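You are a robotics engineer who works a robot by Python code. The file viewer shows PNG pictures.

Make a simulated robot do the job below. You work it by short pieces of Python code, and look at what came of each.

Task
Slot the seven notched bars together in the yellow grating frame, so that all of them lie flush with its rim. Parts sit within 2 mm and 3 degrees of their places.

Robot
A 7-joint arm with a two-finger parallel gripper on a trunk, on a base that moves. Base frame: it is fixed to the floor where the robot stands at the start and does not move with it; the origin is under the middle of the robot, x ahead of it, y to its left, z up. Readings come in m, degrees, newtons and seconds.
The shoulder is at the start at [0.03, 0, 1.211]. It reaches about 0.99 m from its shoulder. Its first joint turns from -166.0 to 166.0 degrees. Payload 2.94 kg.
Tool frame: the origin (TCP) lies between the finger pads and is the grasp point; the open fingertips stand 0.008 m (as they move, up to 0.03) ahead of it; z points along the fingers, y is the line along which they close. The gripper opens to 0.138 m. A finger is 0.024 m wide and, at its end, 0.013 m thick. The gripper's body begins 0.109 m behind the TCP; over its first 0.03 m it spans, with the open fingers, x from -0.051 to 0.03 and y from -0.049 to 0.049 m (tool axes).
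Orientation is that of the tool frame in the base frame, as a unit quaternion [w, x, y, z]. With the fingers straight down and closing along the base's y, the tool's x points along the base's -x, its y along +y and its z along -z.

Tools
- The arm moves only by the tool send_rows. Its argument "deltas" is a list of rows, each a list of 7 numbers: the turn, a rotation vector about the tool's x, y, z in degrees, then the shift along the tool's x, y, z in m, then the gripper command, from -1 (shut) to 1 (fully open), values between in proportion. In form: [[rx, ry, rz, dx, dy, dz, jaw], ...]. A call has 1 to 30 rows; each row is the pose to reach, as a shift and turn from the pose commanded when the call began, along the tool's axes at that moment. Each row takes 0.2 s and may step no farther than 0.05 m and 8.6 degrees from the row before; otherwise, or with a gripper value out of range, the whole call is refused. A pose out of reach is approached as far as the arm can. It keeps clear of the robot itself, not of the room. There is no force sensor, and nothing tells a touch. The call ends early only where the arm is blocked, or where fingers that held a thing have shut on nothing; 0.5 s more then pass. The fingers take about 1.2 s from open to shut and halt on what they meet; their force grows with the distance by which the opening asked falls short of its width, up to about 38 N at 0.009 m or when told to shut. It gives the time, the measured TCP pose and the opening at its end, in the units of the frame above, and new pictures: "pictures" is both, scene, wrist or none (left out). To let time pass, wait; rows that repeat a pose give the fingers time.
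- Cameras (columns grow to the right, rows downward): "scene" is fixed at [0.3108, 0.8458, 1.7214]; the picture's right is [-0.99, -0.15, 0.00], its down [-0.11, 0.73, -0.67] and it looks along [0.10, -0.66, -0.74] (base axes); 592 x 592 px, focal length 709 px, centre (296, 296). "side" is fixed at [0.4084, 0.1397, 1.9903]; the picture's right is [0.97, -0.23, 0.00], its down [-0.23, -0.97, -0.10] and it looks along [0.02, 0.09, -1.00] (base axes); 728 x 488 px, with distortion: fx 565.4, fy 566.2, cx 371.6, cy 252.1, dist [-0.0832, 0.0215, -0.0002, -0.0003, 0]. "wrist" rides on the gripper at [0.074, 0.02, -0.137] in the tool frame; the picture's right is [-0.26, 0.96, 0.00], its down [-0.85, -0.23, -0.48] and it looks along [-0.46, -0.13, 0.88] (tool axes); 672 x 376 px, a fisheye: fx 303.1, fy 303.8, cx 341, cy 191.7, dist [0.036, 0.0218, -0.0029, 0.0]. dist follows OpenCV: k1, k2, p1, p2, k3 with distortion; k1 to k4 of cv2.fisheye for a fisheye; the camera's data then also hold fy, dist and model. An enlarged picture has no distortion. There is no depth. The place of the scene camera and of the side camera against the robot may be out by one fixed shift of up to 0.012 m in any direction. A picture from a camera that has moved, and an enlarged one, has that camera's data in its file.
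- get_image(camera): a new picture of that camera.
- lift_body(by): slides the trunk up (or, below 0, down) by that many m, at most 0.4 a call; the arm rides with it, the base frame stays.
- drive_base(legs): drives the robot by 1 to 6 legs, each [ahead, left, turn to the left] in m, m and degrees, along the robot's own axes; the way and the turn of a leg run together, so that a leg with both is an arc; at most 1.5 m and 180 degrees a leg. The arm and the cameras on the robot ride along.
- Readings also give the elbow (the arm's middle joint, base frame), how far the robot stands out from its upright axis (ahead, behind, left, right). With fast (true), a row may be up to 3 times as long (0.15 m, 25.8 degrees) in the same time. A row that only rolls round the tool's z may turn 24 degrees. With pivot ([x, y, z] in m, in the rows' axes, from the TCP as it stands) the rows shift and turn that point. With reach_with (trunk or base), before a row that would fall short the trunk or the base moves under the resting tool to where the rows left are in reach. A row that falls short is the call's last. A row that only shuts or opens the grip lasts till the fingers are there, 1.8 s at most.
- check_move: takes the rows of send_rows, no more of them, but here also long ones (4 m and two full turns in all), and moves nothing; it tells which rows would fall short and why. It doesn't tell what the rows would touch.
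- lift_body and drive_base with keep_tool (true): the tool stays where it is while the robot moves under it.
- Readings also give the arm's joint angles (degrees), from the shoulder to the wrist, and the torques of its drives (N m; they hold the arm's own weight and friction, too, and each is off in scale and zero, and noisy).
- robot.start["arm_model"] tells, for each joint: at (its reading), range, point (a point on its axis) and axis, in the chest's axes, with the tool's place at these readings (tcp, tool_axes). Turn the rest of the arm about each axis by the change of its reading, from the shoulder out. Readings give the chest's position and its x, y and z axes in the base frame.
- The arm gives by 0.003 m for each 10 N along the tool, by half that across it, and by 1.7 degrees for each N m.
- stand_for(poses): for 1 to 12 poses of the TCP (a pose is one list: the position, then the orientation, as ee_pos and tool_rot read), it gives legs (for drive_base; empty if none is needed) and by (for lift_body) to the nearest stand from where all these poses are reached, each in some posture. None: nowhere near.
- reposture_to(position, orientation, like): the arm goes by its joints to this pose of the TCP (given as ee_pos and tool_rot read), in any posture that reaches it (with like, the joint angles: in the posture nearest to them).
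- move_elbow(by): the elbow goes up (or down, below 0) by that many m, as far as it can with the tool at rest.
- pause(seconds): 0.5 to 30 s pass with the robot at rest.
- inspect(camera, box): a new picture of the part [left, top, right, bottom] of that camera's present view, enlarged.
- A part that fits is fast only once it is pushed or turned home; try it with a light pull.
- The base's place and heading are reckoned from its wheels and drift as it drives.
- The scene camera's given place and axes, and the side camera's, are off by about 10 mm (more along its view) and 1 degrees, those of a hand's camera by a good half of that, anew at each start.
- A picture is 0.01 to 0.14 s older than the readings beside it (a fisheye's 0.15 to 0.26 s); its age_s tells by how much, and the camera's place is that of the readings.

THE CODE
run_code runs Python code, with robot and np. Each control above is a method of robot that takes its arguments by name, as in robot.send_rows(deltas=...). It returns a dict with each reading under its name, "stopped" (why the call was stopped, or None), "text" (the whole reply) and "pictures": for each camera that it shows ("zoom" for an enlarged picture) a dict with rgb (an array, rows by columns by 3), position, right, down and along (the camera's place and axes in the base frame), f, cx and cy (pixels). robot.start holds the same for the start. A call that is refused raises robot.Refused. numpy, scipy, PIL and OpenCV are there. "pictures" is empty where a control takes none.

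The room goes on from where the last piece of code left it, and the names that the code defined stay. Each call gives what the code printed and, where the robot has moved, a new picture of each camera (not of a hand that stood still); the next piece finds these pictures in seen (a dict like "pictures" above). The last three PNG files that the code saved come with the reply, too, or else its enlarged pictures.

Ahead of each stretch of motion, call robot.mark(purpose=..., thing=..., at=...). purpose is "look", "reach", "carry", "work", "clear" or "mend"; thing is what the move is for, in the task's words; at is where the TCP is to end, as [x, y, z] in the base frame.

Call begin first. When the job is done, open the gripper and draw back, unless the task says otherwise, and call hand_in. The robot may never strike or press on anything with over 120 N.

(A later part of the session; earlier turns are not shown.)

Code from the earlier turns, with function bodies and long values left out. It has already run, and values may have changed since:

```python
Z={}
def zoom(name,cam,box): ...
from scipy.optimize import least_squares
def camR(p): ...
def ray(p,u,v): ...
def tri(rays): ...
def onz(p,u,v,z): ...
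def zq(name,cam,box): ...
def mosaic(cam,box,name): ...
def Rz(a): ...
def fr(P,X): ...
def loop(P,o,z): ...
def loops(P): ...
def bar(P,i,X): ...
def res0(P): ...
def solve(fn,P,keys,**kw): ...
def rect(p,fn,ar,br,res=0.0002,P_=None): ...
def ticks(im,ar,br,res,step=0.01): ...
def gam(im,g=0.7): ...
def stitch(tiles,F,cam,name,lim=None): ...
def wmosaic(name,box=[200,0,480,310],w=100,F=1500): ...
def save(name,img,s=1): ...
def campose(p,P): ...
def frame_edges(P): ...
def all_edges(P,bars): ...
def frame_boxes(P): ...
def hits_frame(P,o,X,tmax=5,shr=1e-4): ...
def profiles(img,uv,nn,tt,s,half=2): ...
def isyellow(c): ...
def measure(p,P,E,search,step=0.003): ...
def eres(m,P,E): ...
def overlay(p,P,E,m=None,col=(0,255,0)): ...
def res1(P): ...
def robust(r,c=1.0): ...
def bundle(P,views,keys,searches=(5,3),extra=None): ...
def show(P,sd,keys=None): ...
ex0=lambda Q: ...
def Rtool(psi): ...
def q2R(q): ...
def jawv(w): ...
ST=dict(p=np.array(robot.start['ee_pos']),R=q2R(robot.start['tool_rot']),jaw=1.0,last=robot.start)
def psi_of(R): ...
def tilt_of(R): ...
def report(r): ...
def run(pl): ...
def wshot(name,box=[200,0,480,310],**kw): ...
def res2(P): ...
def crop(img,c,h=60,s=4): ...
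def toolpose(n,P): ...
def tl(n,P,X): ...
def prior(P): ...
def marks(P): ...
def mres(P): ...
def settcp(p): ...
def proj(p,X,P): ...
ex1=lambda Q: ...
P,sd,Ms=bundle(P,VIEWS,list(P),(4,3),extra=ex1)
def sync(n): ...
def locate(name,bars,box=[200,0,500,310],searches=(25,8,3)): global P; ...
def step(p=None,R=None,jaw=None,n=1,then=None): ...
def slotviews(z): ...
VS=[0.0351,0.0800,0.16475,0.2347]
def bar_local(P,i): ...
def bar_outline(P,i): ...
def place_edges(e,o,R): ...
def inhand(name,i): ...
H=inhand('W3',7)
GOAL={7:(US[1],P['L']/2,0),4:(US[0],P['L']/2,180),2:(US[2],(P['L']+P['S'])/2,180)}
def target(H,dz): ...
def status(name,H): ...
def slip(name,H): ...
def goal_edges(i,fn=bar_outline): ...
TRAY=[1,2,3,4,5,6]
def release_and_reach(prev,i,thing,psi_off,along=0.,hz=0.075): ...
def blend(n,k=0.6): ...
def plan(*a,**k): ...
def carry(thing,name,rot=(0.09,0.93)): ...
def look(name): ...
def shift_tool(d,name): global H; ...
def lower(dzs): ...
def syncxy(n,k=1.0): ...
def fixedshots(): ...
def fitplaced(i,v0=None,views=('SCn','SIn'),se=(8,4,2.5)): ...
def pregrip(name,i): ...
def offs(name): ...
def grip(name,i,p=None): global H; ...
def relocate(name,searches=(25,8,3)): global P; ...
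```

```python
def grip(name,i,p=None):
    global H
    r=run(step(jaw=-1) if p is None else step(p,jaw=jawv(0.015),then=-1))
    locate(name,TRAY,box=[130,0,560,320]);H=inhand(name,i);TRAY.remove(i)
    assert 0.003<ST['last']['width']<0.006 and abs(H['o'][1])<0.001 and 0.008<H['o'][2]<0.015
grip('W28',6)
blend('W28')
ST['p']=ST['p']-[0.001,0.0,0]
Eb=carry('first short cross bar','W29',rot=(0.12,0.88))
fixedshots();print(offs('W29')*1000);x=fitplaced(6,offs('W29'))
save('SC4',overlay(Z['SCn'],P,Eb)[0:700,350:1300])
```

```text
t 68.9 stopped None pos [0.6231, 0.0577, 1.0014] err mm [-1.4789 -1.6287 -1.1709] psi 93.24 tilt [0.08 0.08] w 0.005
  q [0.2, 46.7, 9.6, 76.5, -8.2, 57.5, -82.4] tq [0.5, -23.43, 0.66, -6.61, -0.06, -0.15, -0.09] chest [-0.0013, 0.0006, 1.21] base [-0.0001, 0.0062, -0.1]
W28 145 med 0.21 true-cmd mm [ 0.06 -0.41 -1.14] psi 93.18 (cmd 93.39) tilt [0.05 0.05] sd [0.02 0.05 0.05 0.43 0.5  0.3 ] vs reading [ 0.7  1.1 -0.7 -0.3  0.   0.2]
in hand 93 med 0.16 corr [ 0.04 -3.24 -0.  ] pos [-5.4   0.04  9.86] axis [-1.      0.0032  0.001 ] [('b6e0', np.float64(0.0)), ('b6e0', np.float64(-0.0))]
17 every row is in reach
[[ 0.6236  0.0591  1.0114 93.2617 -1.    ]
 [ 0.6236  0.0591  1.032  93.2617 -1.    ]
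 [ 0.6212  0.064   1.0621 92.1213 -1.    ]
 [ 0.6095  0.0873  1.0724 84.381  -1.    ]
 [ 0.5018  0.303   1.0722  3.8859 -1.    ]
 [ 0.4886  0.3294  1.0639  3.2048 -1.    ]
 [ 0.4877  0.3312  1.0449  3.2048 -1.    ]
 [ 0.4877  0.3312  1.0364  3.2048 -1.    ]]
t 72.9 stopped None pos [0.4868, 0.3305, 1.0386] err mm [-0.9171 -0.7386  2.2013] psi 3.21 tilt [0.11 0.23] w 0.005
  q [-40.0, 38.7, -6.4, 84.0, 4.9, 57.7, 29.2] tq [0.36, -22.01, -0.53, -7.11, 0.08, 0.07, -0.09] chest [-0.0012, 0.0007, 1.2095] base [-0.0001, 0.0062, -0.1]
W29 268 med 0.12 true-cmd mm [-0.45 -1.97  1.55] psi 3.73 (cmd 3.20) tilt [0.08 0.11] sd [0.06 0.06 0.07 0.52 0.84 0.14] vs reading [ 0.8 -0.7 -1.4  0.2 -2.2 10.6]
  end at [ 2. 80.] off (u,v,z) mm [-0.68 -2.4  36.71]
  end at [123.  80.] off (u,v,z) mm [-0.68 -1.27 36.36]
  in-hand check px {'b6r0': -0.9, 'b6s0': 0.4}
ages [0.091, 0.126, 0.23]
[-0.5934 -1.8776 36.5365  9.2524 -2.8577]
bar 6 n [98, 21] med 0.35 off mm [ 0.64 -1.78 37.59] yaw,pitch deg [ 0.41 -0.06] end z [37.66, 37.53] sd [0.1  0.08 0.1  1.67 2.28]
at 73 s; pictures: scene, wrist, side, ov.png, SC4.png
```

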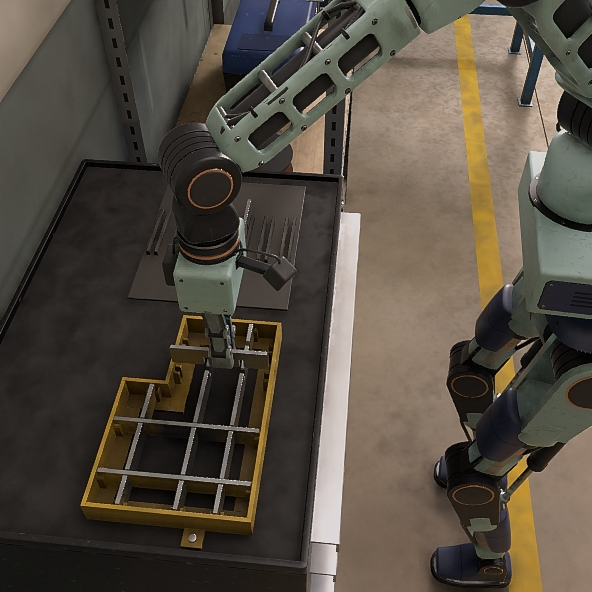

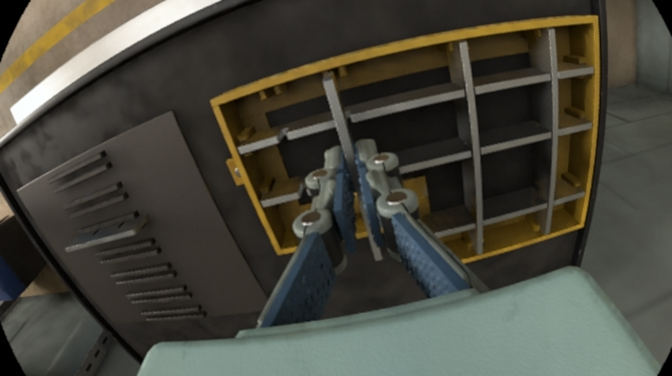

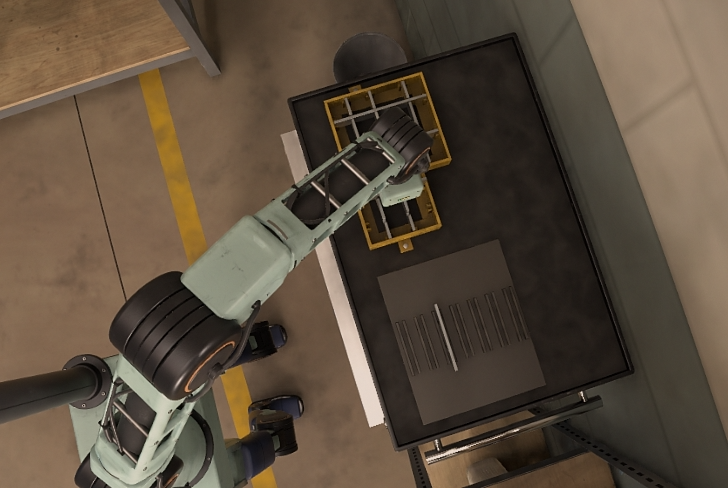

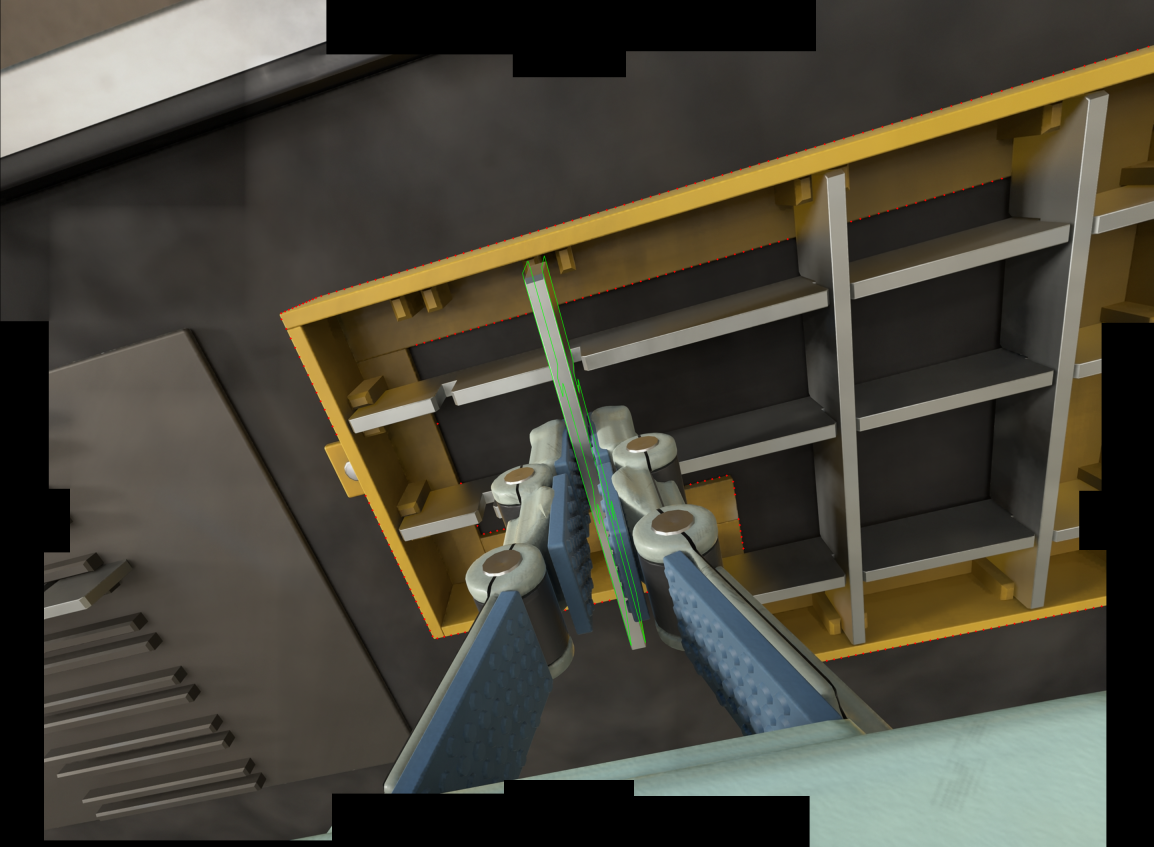

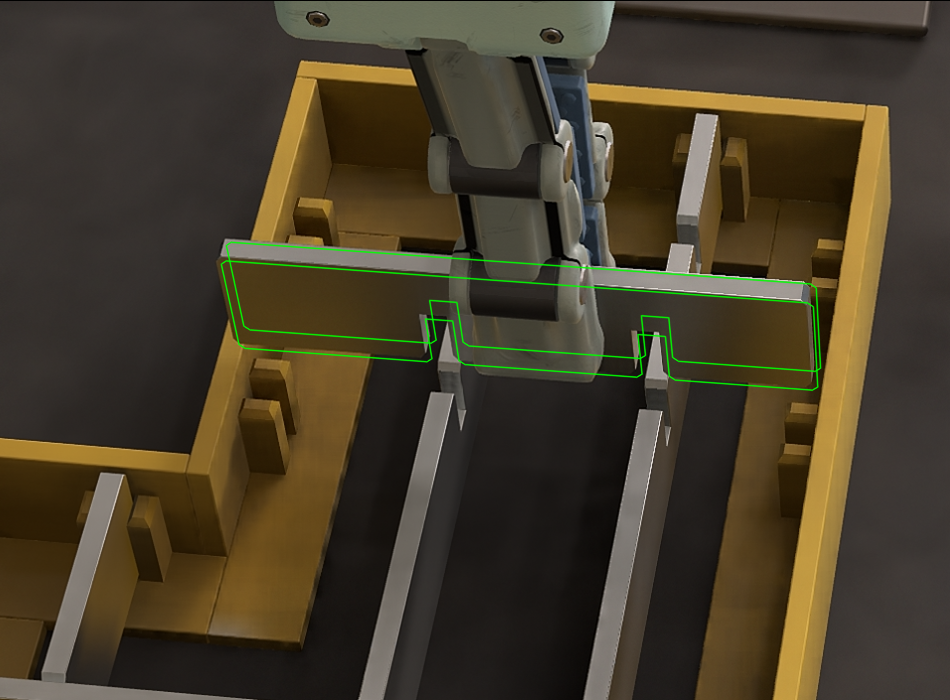

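```python
def refit_hand(name,d0):
    o,R=toolpose(name,P);e=bar_local(P,H['i'])
    pose=lambda v:(H['o']+v[:3],Rz(v[3])@H['R'])
    Ew=lambda v:place_edges(e,o+R@pose(v)[0],R@pose(v)[1]);v=np.r_[d0,0]
    for se in(4,3):
        m=measure(Z[name],P,Ew(v),se,0.002);w=np.array([4 if 'e' in m['keys'][k] else 1 for k in m['i']])
        v=least_squares(lambda v:np.r_[w*robust(eres(m,P,Ew(v))),(v[:3]-d0)/0.0005],v,x_scale=1e-3).x
    H['o'],H['R']=pose(v);print('refit',v*1000,H['o']*1000);slip(name,H)
refit_hand('W29',np.array([-0.0012,0,-0.0008]))
ob,Rb=status('W29',H);print(offs('W29')*1000)
Eb=place_edges(bar_outline(P,6),ob,Rb)
def endcrops(name):
    o,R=toolpose(name,P);ob,Rb=o+R@H['o'],R@H['R'];im=overlay(Z[name],P,place_edges(bar_local(P,H['i']),ob,Rb));l=P[f"b{H['i']}l"]/2
    cs=[proj(Z[name],ob+Rb@[0,s*l,0],P)[0] for s in(-1,1)]
    save('ends',np.hstack([crop(a,c,50,3) for c in cs for a in(Z[name]['rgb'],im)]))
endcrops('W29')
save('SC4',overlay(Z['SCn'],P,Eb)[0:700,350:1300])
```

```text
refit [-1.29   -0.0167 -1.0158  0.8675] [-6.6935  0.0216  8.8452]
  in-hand check px {'b6e0': -0.0, 'b6e1': -0.0, 'b6r0': 0.0, 'b6s0': -0.0}
  end at [ 2. 80.] off (u,v,z) mm [ 0.62 -2.35 37.72]
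  end at [123.  80.] off (u,v,z) mm [ 0.61 -1.34 37.38]
[ 0.6986 -1.888  37.5498  8.385  -2.8584]
at 73 s; pictures: ends.png, SC4.png
```

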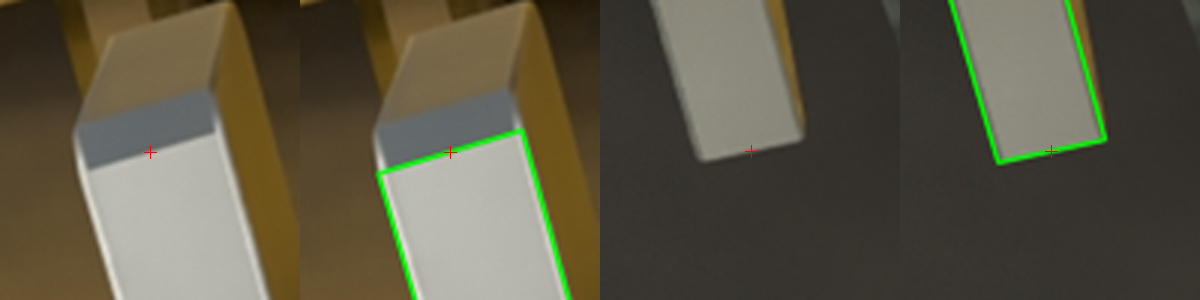

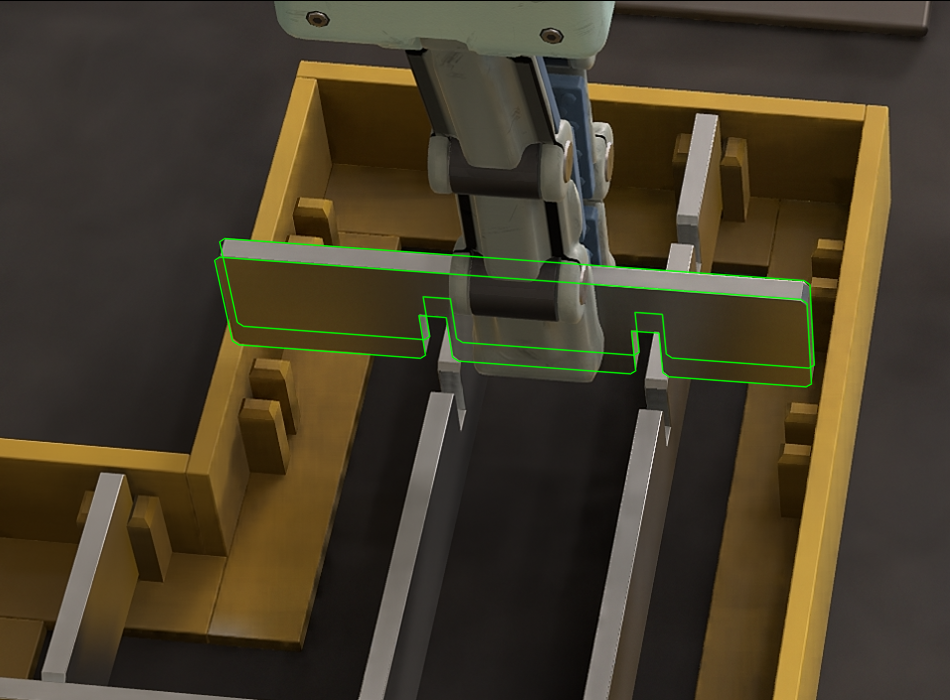

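```python
blend('W29',0.5);syncxy('W29',0.8)
lower([0.033,0.028,0.023,0.019,0.015,0.012,0.009])
Eb=look('W30')
fixedshots();print(offs('W30')*1000);x=fitplaced(6,offs('W30')-[0,0,0.0015,0,0])
save('SC4',Z['SCn']['rgb'][0:700,350:1300])
```

```text
t 74.5 stopped None pos [0.4855, 0.3319, 1.0088] err mm [-0.9295  0.7226 -0.5817] psi 3.21 tilt [0.11 0.23] w 0.005
  q [-40.1, 41.0, -6.1, 85.2, 5.1, 54.2, 29.2] tq [0.61, -22.58, -0.3, -6.85, 0.09, 0.09, -0.12] chest [0.0009, 0.0001, 1.2102] base [-0.0001, 0.0062, -0.1]
W30 248 med 0.13 true-cmd mm [-0.25 -0.21  2.14] psi 3.24 (cmd 3.25) tilt [0.05 0.08] sd [0.03 0.05 0.05 0.49 0.69 0.14] vs reading [ 0.8 -0.7  1.4  0.1 -3.3  1.4]
  end at [ 2. 80.] off (u,v,z) mm [-0.35 -0.14 11.26]
  end at [123.  80.] off (u,v,z) mm [-0.35 -0.17 10.99]
  in-hand check px {'b6e0': -0.0, 'b6e1': -0.0, 'b6r0': 0.1, 'b6s0': -0.1}
ages [0.07, 0.105, 0.243]
[-0.2848 -0.1871 11.124  -0.2532 -2.2884]
bar 6 n [99, 32] med 0.34 off mm [-0.15  0.02  8.51] yaw,pitch deg [0.12 0.01] end z [8.5, 8.51] sd [0.11 0.06 0.09 1.38 2.02]
at 75 s; pictures: scene, wrist, side, ov.png, SC4.png
```

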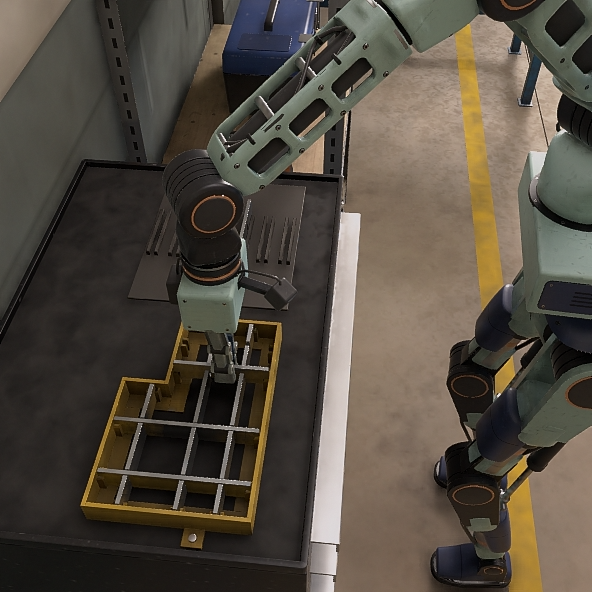

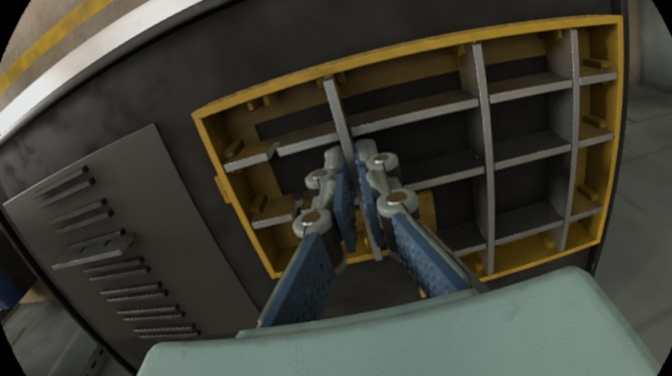

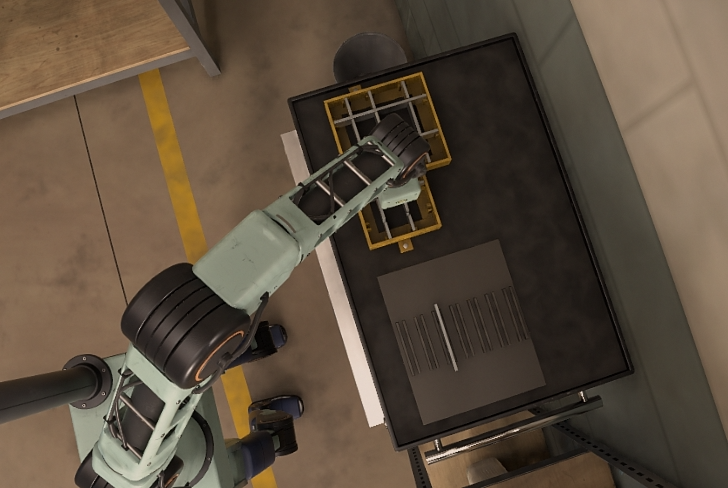

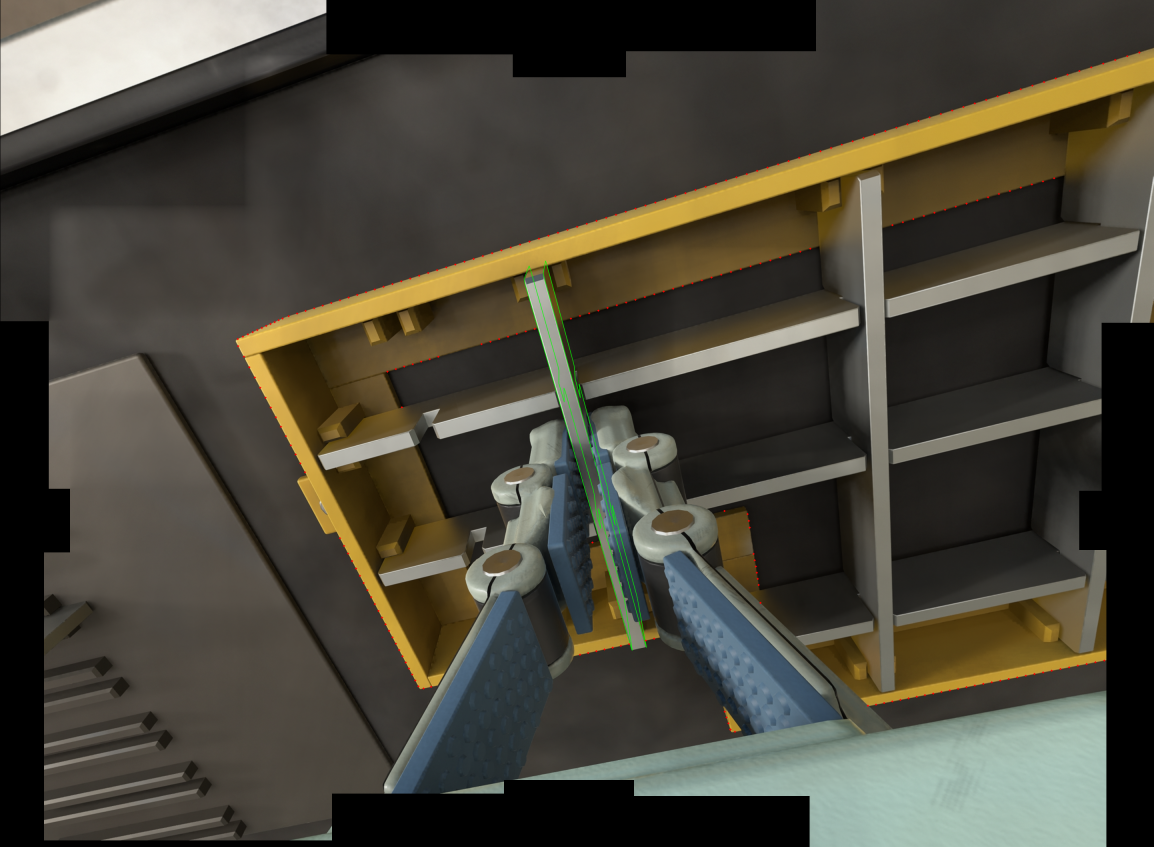

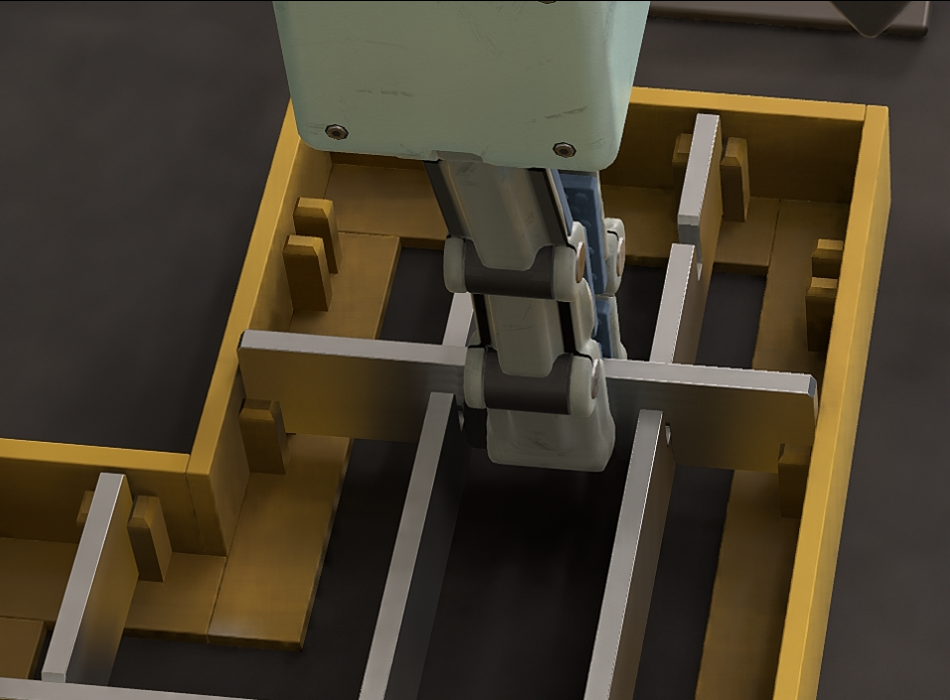

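```python
robot.mark(purpose='work',thing='first short cross bar',at=[float(x) for x in target(H,0)[0]])
lower([0.005,0.0015,-0.001,-0.002])
fixedshots();x=fitplaced(6)
save('SC4',Z['SCn']['rgb'][0:700,350:1300])
```

```text
t 75.4 stopped None pos [0.4855, 0.3315, 1.0019] err mm [-0.9295  0.3226  3.5183] psi 3.21 tilt [0.11 0.12] w 0.005
  q [-40.1, 41.7, -6.0, 85.5, 5.2, 53.1, 29.3] tq [-0.07, -19.22, -0.5, -5.21, -0.06, -0.79, -0.03] chest [0.0004, -0.0002, 1.2104] base [-0.0001, 0.0062, -0.1]
ages [0.101, 0.069, 0.24]
bar 6 n [101, 36] med 0.34 off mm [-0.56 -0.17 -0.03] yaw,pitch deg [0.05 0.23] end z [-0.28, 0.21] sd [0.1  0.06 0.09 1.47 2.15]
at 75 s; pictures: scene, wrist, side, SC4.png
```

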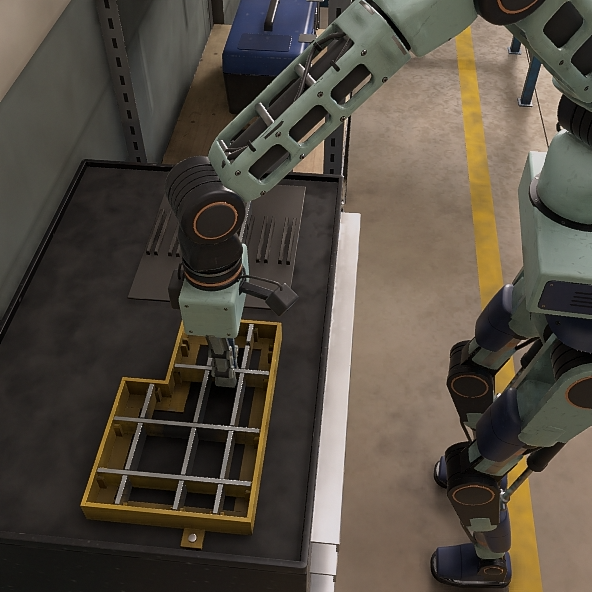

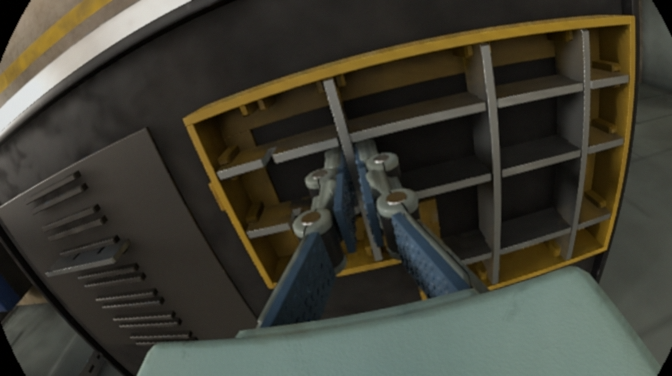

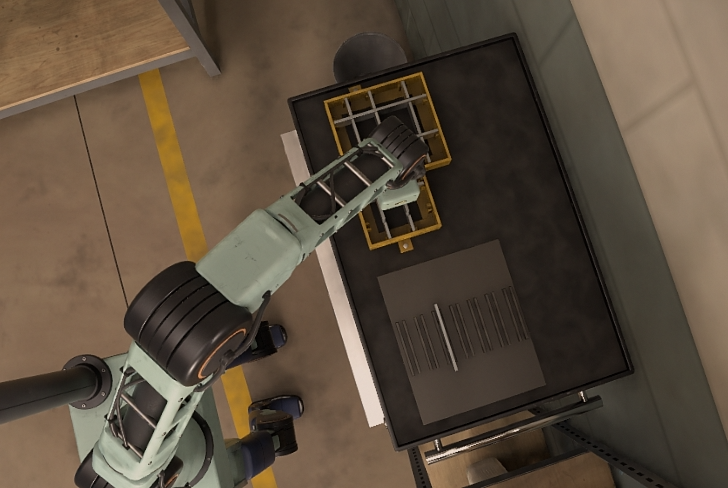

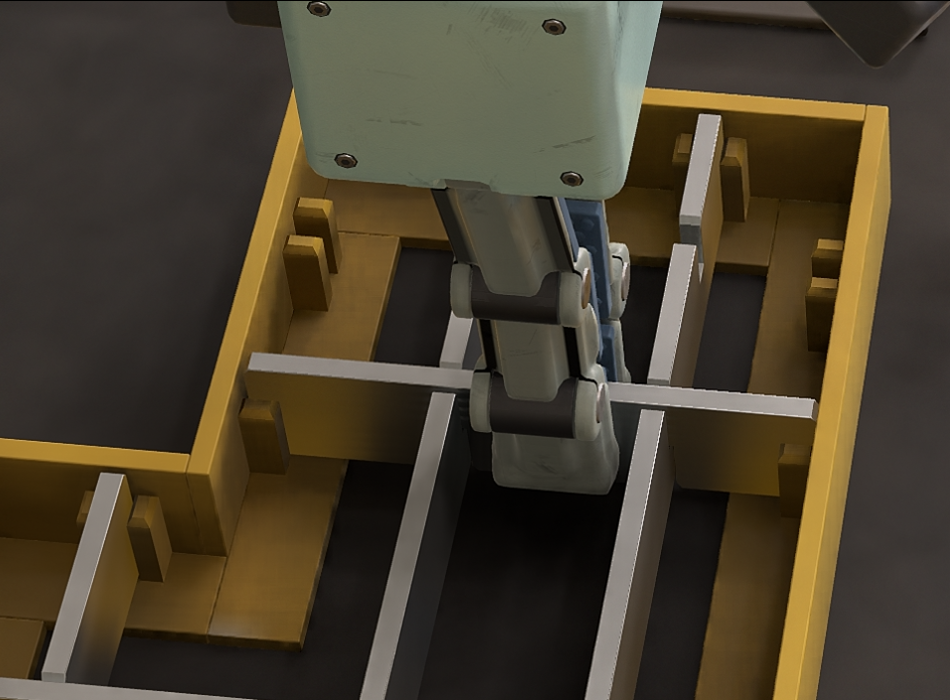

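```python
ST['p']=ST['p']+[0.001,0.0012,-0.0005]
g=release_and_reach('first short cross bar',3,'second short cross bar',-90,along=0.005)
pregrip('W31',3)
fixedshots()
for i in(7,4,2,1,5,6):fitplaced(i)
```

```text
t 76.2 stopped None pos [0.4859, 0.3308, 0.9984] err mm [-1.5295 -1.5774  0.5183] psi 3.21 tilt [0.11 0.12] w 0.0218
  q [-40.0, 41.9, -6.0, 85.6, 5.2, 52.8, 29.2] tq [0.47, -22.02, -0.54, -6.23, -0.03, -0.14, -0.1] chest [0.0007, -0.0, 1.2102] base [-0.0001, 0.0062, -0.1]
[[  0.4874   0.3324   1.0063   3.2545  -0.6812]
 [  0.4874   0.3324   1.0239   3.2545  -0.6812]
 [  0.4876   0.3311   1.0505   2.2219  -0.6812]
 [  0.4904   0.3096   1.0638  -4.4998  -0.6812]
 [  0.4932   0.2879   1.0687 -12.1691  -0.6812]
 [  0.4961   0.2658   1.0716 -19.8385  -0.6812]
 [  0.499    0.2435   1.0735 -27.5078  -0.6812]
 [  0.5018   0.2213   1.0746 -35.1771  -0.6812]
 [  0.5047   0.199    1.0752 -42.8465  -0.6812]
 [  0.5076   0.1767   1.0754 -50.5158  -0.6812]
 [  0.5105   0.1544   1.0751 -58.1852  -0.6812]
 [  0.5134   0.1321   1.0741 -65.8545  -0.6812]
 [  0.5163   0.1099   1.0721 -73.5239  -0.6812]
 [  0.5191   0.0879   1.0681 -81.1891  -0.6812]
 [  0.5223   0.0636   1.0525 -86.5756  -0.6812]
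 [  0.5223   0.0633   1.0267 -86.6371  -0.6812]
 [  0.5223   0.0633   1.01   -86.6371  -0.6812]
 [  0.5223   0.0633   1.0026 -86.6371  -0.6812]]
t 80.2 stopped None pos [0.5194, 0.0644, 1.0021] err mm [-2.9273  1.0632 -0.4709] psi -86.76 tilt [-0.08  0.08] w 0.0218
  q [-29.0, 35.2, -28.1, 102.5, 21.4, 47.7, 77.2] tq [0.21, -18.65, -1.91, -5.49, -0.01, -0.21, -0.12] chest [-0.0004, 0.0003, 1.2109] base [-0.0001, 0.0062, -0.1]
W31 84 med 0.71 true-cmd mm [-1.23 -0.04  2.61] psi -86.79 (cmd -86.64) tilt [-0.21  0.1 ] sd [0.02 0.08 0.24 0.5  0.5  0.5 ] vs reading [ 0.2 -0.6  1.8  0.1  0.  -0.4]
bar in tool mm [-4.98  1.27 13.62]
ages [0.089, 0.124, 0.228]
bar 7 n [254, 252] med 0.17 off mm [-0.02 -0.01  0.18] yaw,pitch deg [-0.1   0.04] end z [0.08, 0.29] sd [0.02 0.06 0.1  0.23 0.89]
bar 4 n [254, 248] med 0.16 off mm [-0.01 -0.03  0.24] yaw,pitch deg [-0.11 -0.07] end z [0.41, 0.06] sd [0.02 0.06 0.11 0.2  0.9 ]
bar 2 n [154, 154] med 0.20 off mm [0.26 0.01 0.28] yaw,pitch deg [-0.03 -0.  ] end z [0.28, 0.28] sd [0.04 0.06 0.12 0.59 1.79]
bar 1 n [180, 180] med 0.20 off mm [0.37 0.41 0.16] yaw,pitch deg [0.05 0.04] end z [0.1, 0.23] sd [0.1  0.02 0.04 0.36 0.71]
bar 5 n [178, 180] med 0.22 off mm [ 0.11 -0.07  0.21] yaw,pitch deg [0.13 0.  ] end z [0.21, 0.21] sd [0.08 0.02 0.04 0.34 0.72]
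bar 6 n [124, 124] med 0.19 off mm [-0.56 -0.02  0.12] yaw,pitch deg [-0.09  0.05] end z [0.07, 0.18] sd [0.09 0.02 0.04 0.72 1.27]
at 80 s; pictures: scene, wrist, side, ov.png
```

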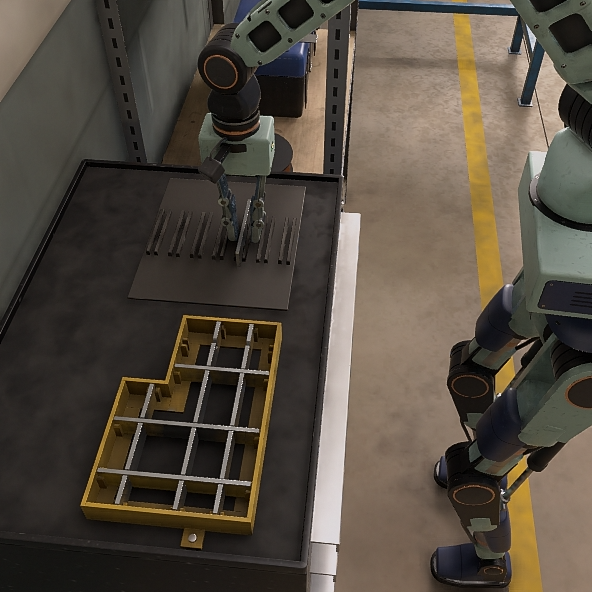

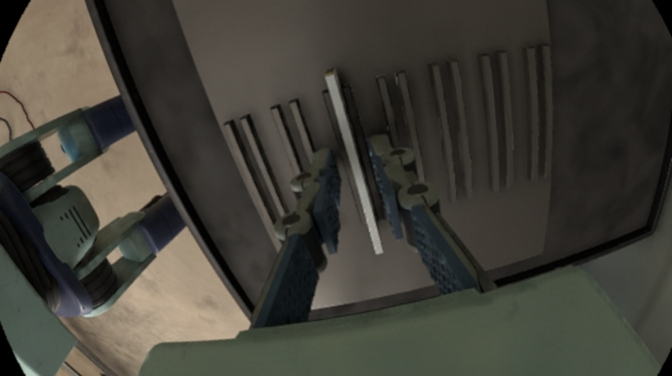

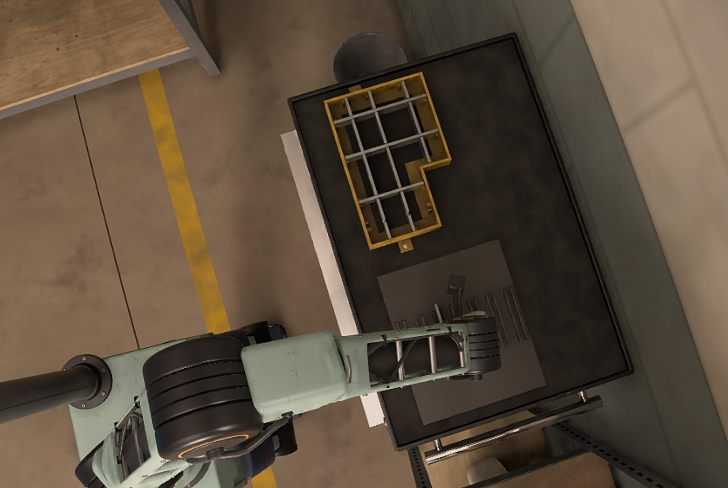

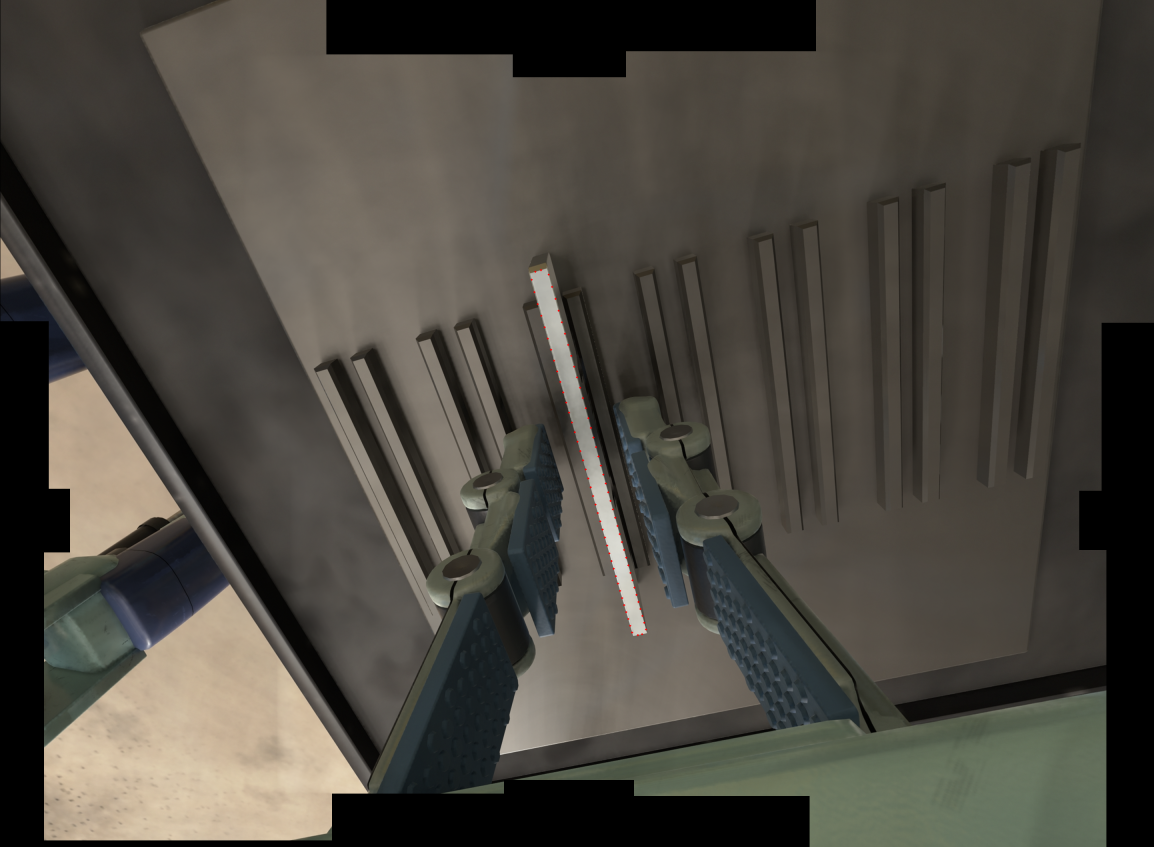

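```python
GOAL[3]=(P['W2']/2-0.00015,VS[0],90)
syncxy('W31',0.8)
grip('W32',3,g)
blend('W32')
ST['p']=ST['p']-[0.0,0.001,0]
Eb=carry('second short cross bar','W33',rot=(0.14,0.86))
fixedshots();print(offs('W33')*1000);x=fitplaced(3,offs('W33'))
endcrops('W33')
save('SC4',overlay(Z['SCn'],P,Eb)[0:700,350:1300])
```

```text
t 81.4 stopped None pos [0.5197, 0.0637, 1.0032] err mm [-2.6273  0.3632  0.6291] psi -86.76 tilt [-0.08  0.08] w 0.0048
  q [-28.9, 35.3, -28.1, 102.3, 21.5, 47.7, 77.2] tq [0.31, -18.35, -1.92, -5.38, -0.07, 0.02, -0.09] chest [-0.0004, 0.0002, 1.2109] base [-0.0001, 0.0062, -0.1]
W32 55 med 0.51 true-cmd mm [0.3  0.73 0.09] psi -86.73 (cmd -86.64) tilt [-0.08  0.14] sd [0.03 0.08 0.2  0.5  0.5  0.56] vs reading [ 1.5  0.2 -2.   0.1  0.  -1. ]
in hand 80 med 0.46 corr [-0.31 -1.58  0.  ] pos [-5.7  -0.31 11.1 ] axis [ 1.     -0.0016 -0.0013] [('b3e0', np.float64(-0.2)), ('b3e0', np.float64(-0.4)), ('b3e1', np.float64(-0.1)), ('b3e1', np.float64(-0.2))]
17 every row is in reach
[[  0.5225   0.0628   1.0118 -86.6924  -1.    ]
 [  0.5225   0.0628   1.0318 -86.6924  -1.    ]
 [  0.5221   0.0655   1.0612 -84.7654  -1.    ]
 [  0.5198   0.0815   1.0717 -77.1685  -1.    ]
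 [  0.4939   0.2583   1.0743   1.9886  -1.    ]
 [  0.4899   0.2856   1.0646   3.2999  -1.    ]
 [  0.4898   0.2867   1.0459   3.2999  -1.    ]
 [  0.4898   0.2867   1.0376   3.2999  -1.    ]]
t 85.3 stopped None pos [0.4893, 0.2886, 1.0405] err mm [-0.455   1.8832  2.8646] psi 3.21 tilt [0.11 0.  ] w 0.0048
  q [-36.7, 35.4, -6.6, 89.9, 4.8, 54.9, 25.4] tq [0.21, -21.57, -0.71, -6.73, -0.06, -0.03, -0.1] chest [-0.0004, 0.0002, 1.2109] base [-0.0001, 0.0062, -0.1]
W33 264 med 0.18 true-cmd mm [-0.01  0.43  1.99] psi 3.20 (cmd 3.30) tilt [ 0.11 -0.02] sd [0.07 0.07 0.1  0.8  0.92 0.16] vs reading [ 0.3 -0.6 -0.2 -1.7 -0.9  0.7]
  end at [123.  35.] off (u,v,z) mm [-0.02  0.39 36.93]
  end at [ 2. 35.] off (u,v,z) mm [-0.02  0.59 37.03]
  in-hand check px {'b3e0': -0.4, 'b3e1': -0.1, 'b3r0': -1.2, 'b3s0': 1.4}
ages [0.127, 0.095, 0.232]
[ 0.007   0.4362 36.9807 -1.7124  0.867 ]
bar 3 n [94, 24] med 0.34 off mm [ 0.35 -0.29 34.75] yaw,pitch deg [ 0.51 -0.71] end z [35.5, 34.0] sd [0.11 0.08 0.1  2.   2.53]
at 85 s; pictures: scene, wrist, side, ov.png, ends.png, SC4.png
```

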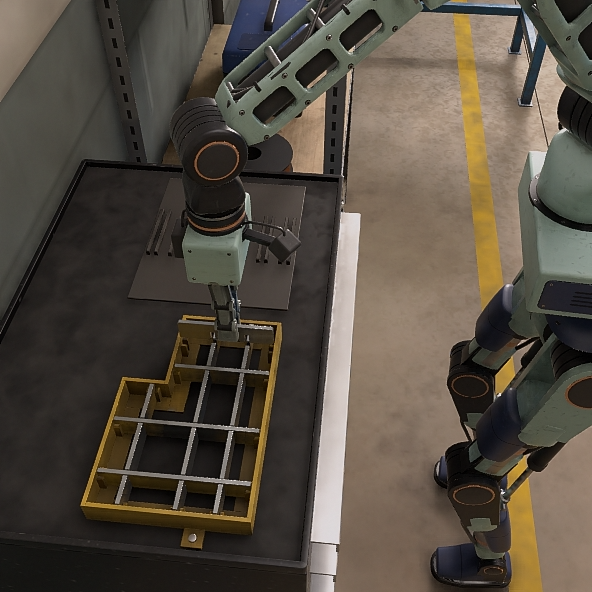

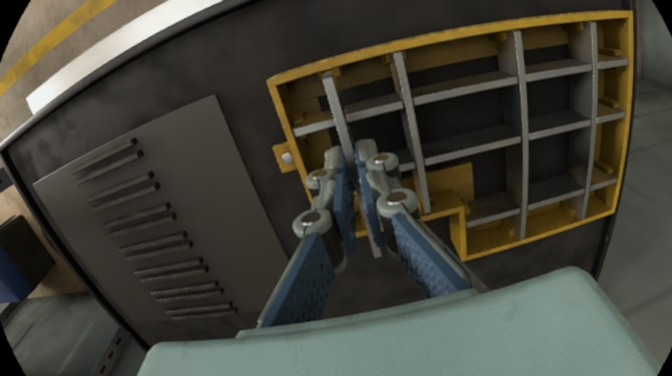

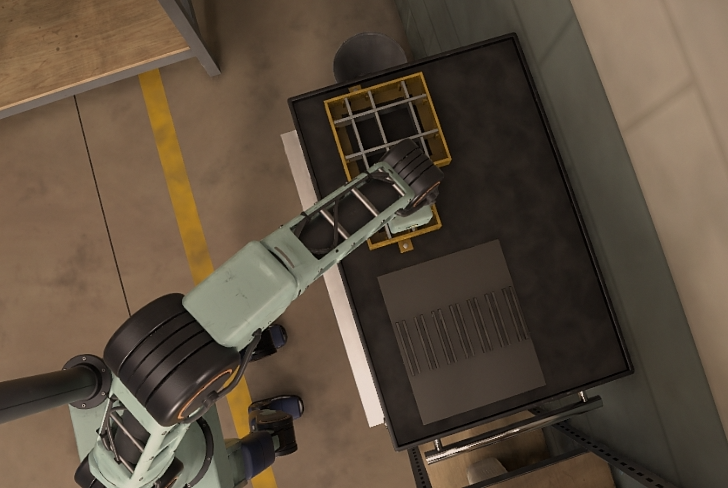

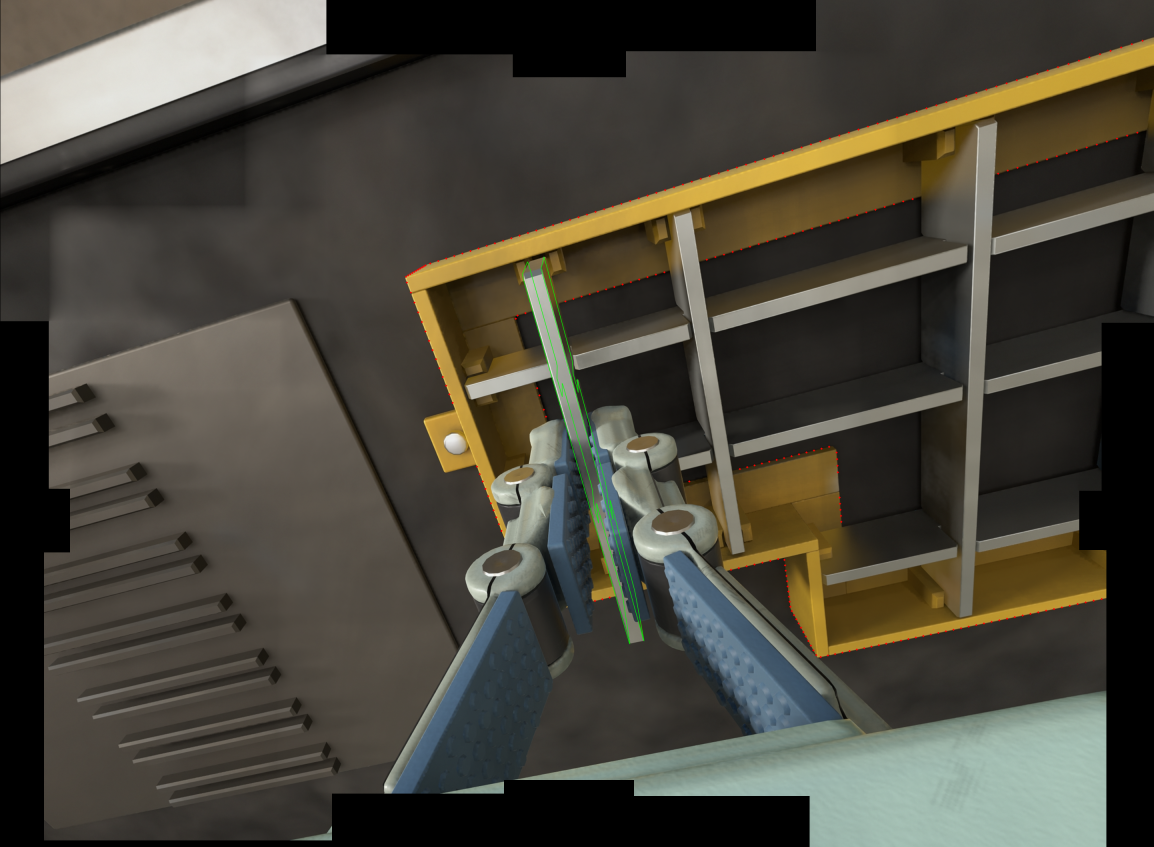

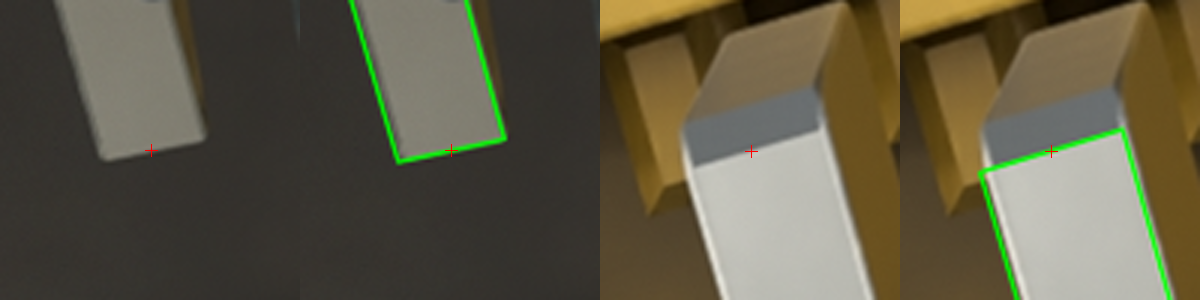

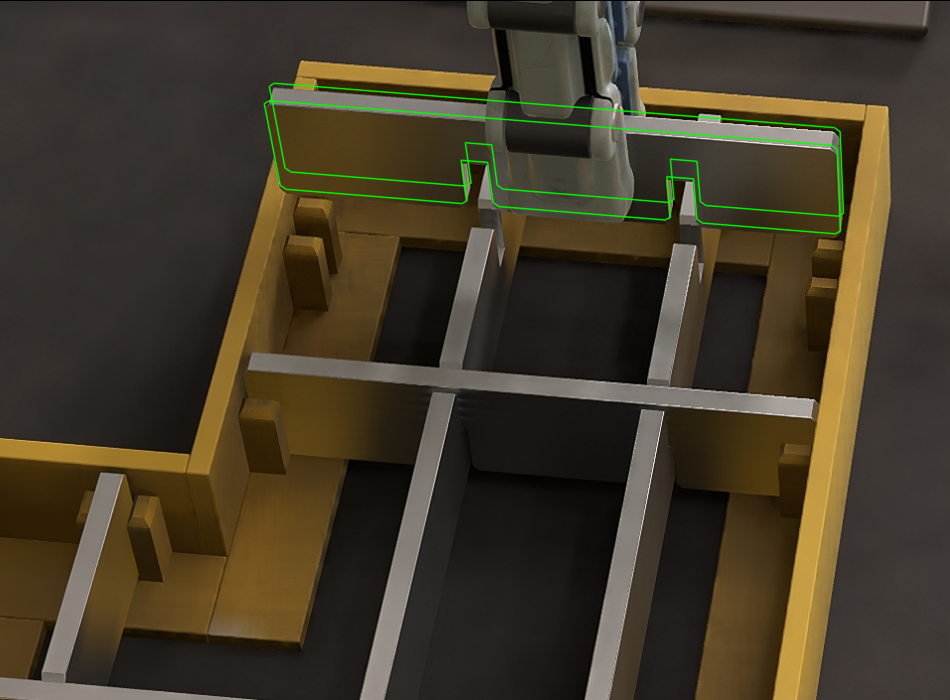

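```python
syncxy('W33',1.0)
lower([0.031,0.026,0.021,0.017,0.013,0.009])
Eb=look('W34')
fixedshots();print(offs('W34')*1000)
save('SC4',Z['SCn']['rgb'][0:700,350:1300])
```

```text
t 86.8 stopped None pos [0.489, 0.2867, 1.0133] err mm [-0.755  -0.0168  1.6646] psi 3.21 tilt [0.11 0.  ] w 0.0048
  q [-36.5, 37.4, -6.3, 91.3, 5.0, 51.4, 25.1] tq [-0.04, -20.28, -0.14, -5.53, 0.15, 0.74, -0.06] chest [0.0, 0.0003, 1.2109] base [-0.0001, 0.0062, -0.1]
W34 228 med 0.14 true-cmd mm [-0.41 -0.71  3.8 ] psi 3.15 (cmd 3.30) tilt [ 0.17 -0.19] sd [0.04 0.04 0.07 0.64 0.82 0.17] vs reading [ 0.4 -0.   1.9  1.  -2.5  0.3]
  end at [123.  35.] off (u,v,z) mm [-0.36 -0.74 12.95]
  end at [ 2. 35.] off (u,v,z) mm [-0.36 -0.43 12.68]
  in-hand check px {'b3e0': -0.4, 'b3e1': -0.1, 'b3r0': -1.3, 'b3s0': 1.4}
ages [0.073, 0.108, 0.245]
[-0.4285 -0.6694 12.8161 -2.5485 -2.2397]
at 87 s; pictures: scene, wrist, side, ov.png, SC4.png
```

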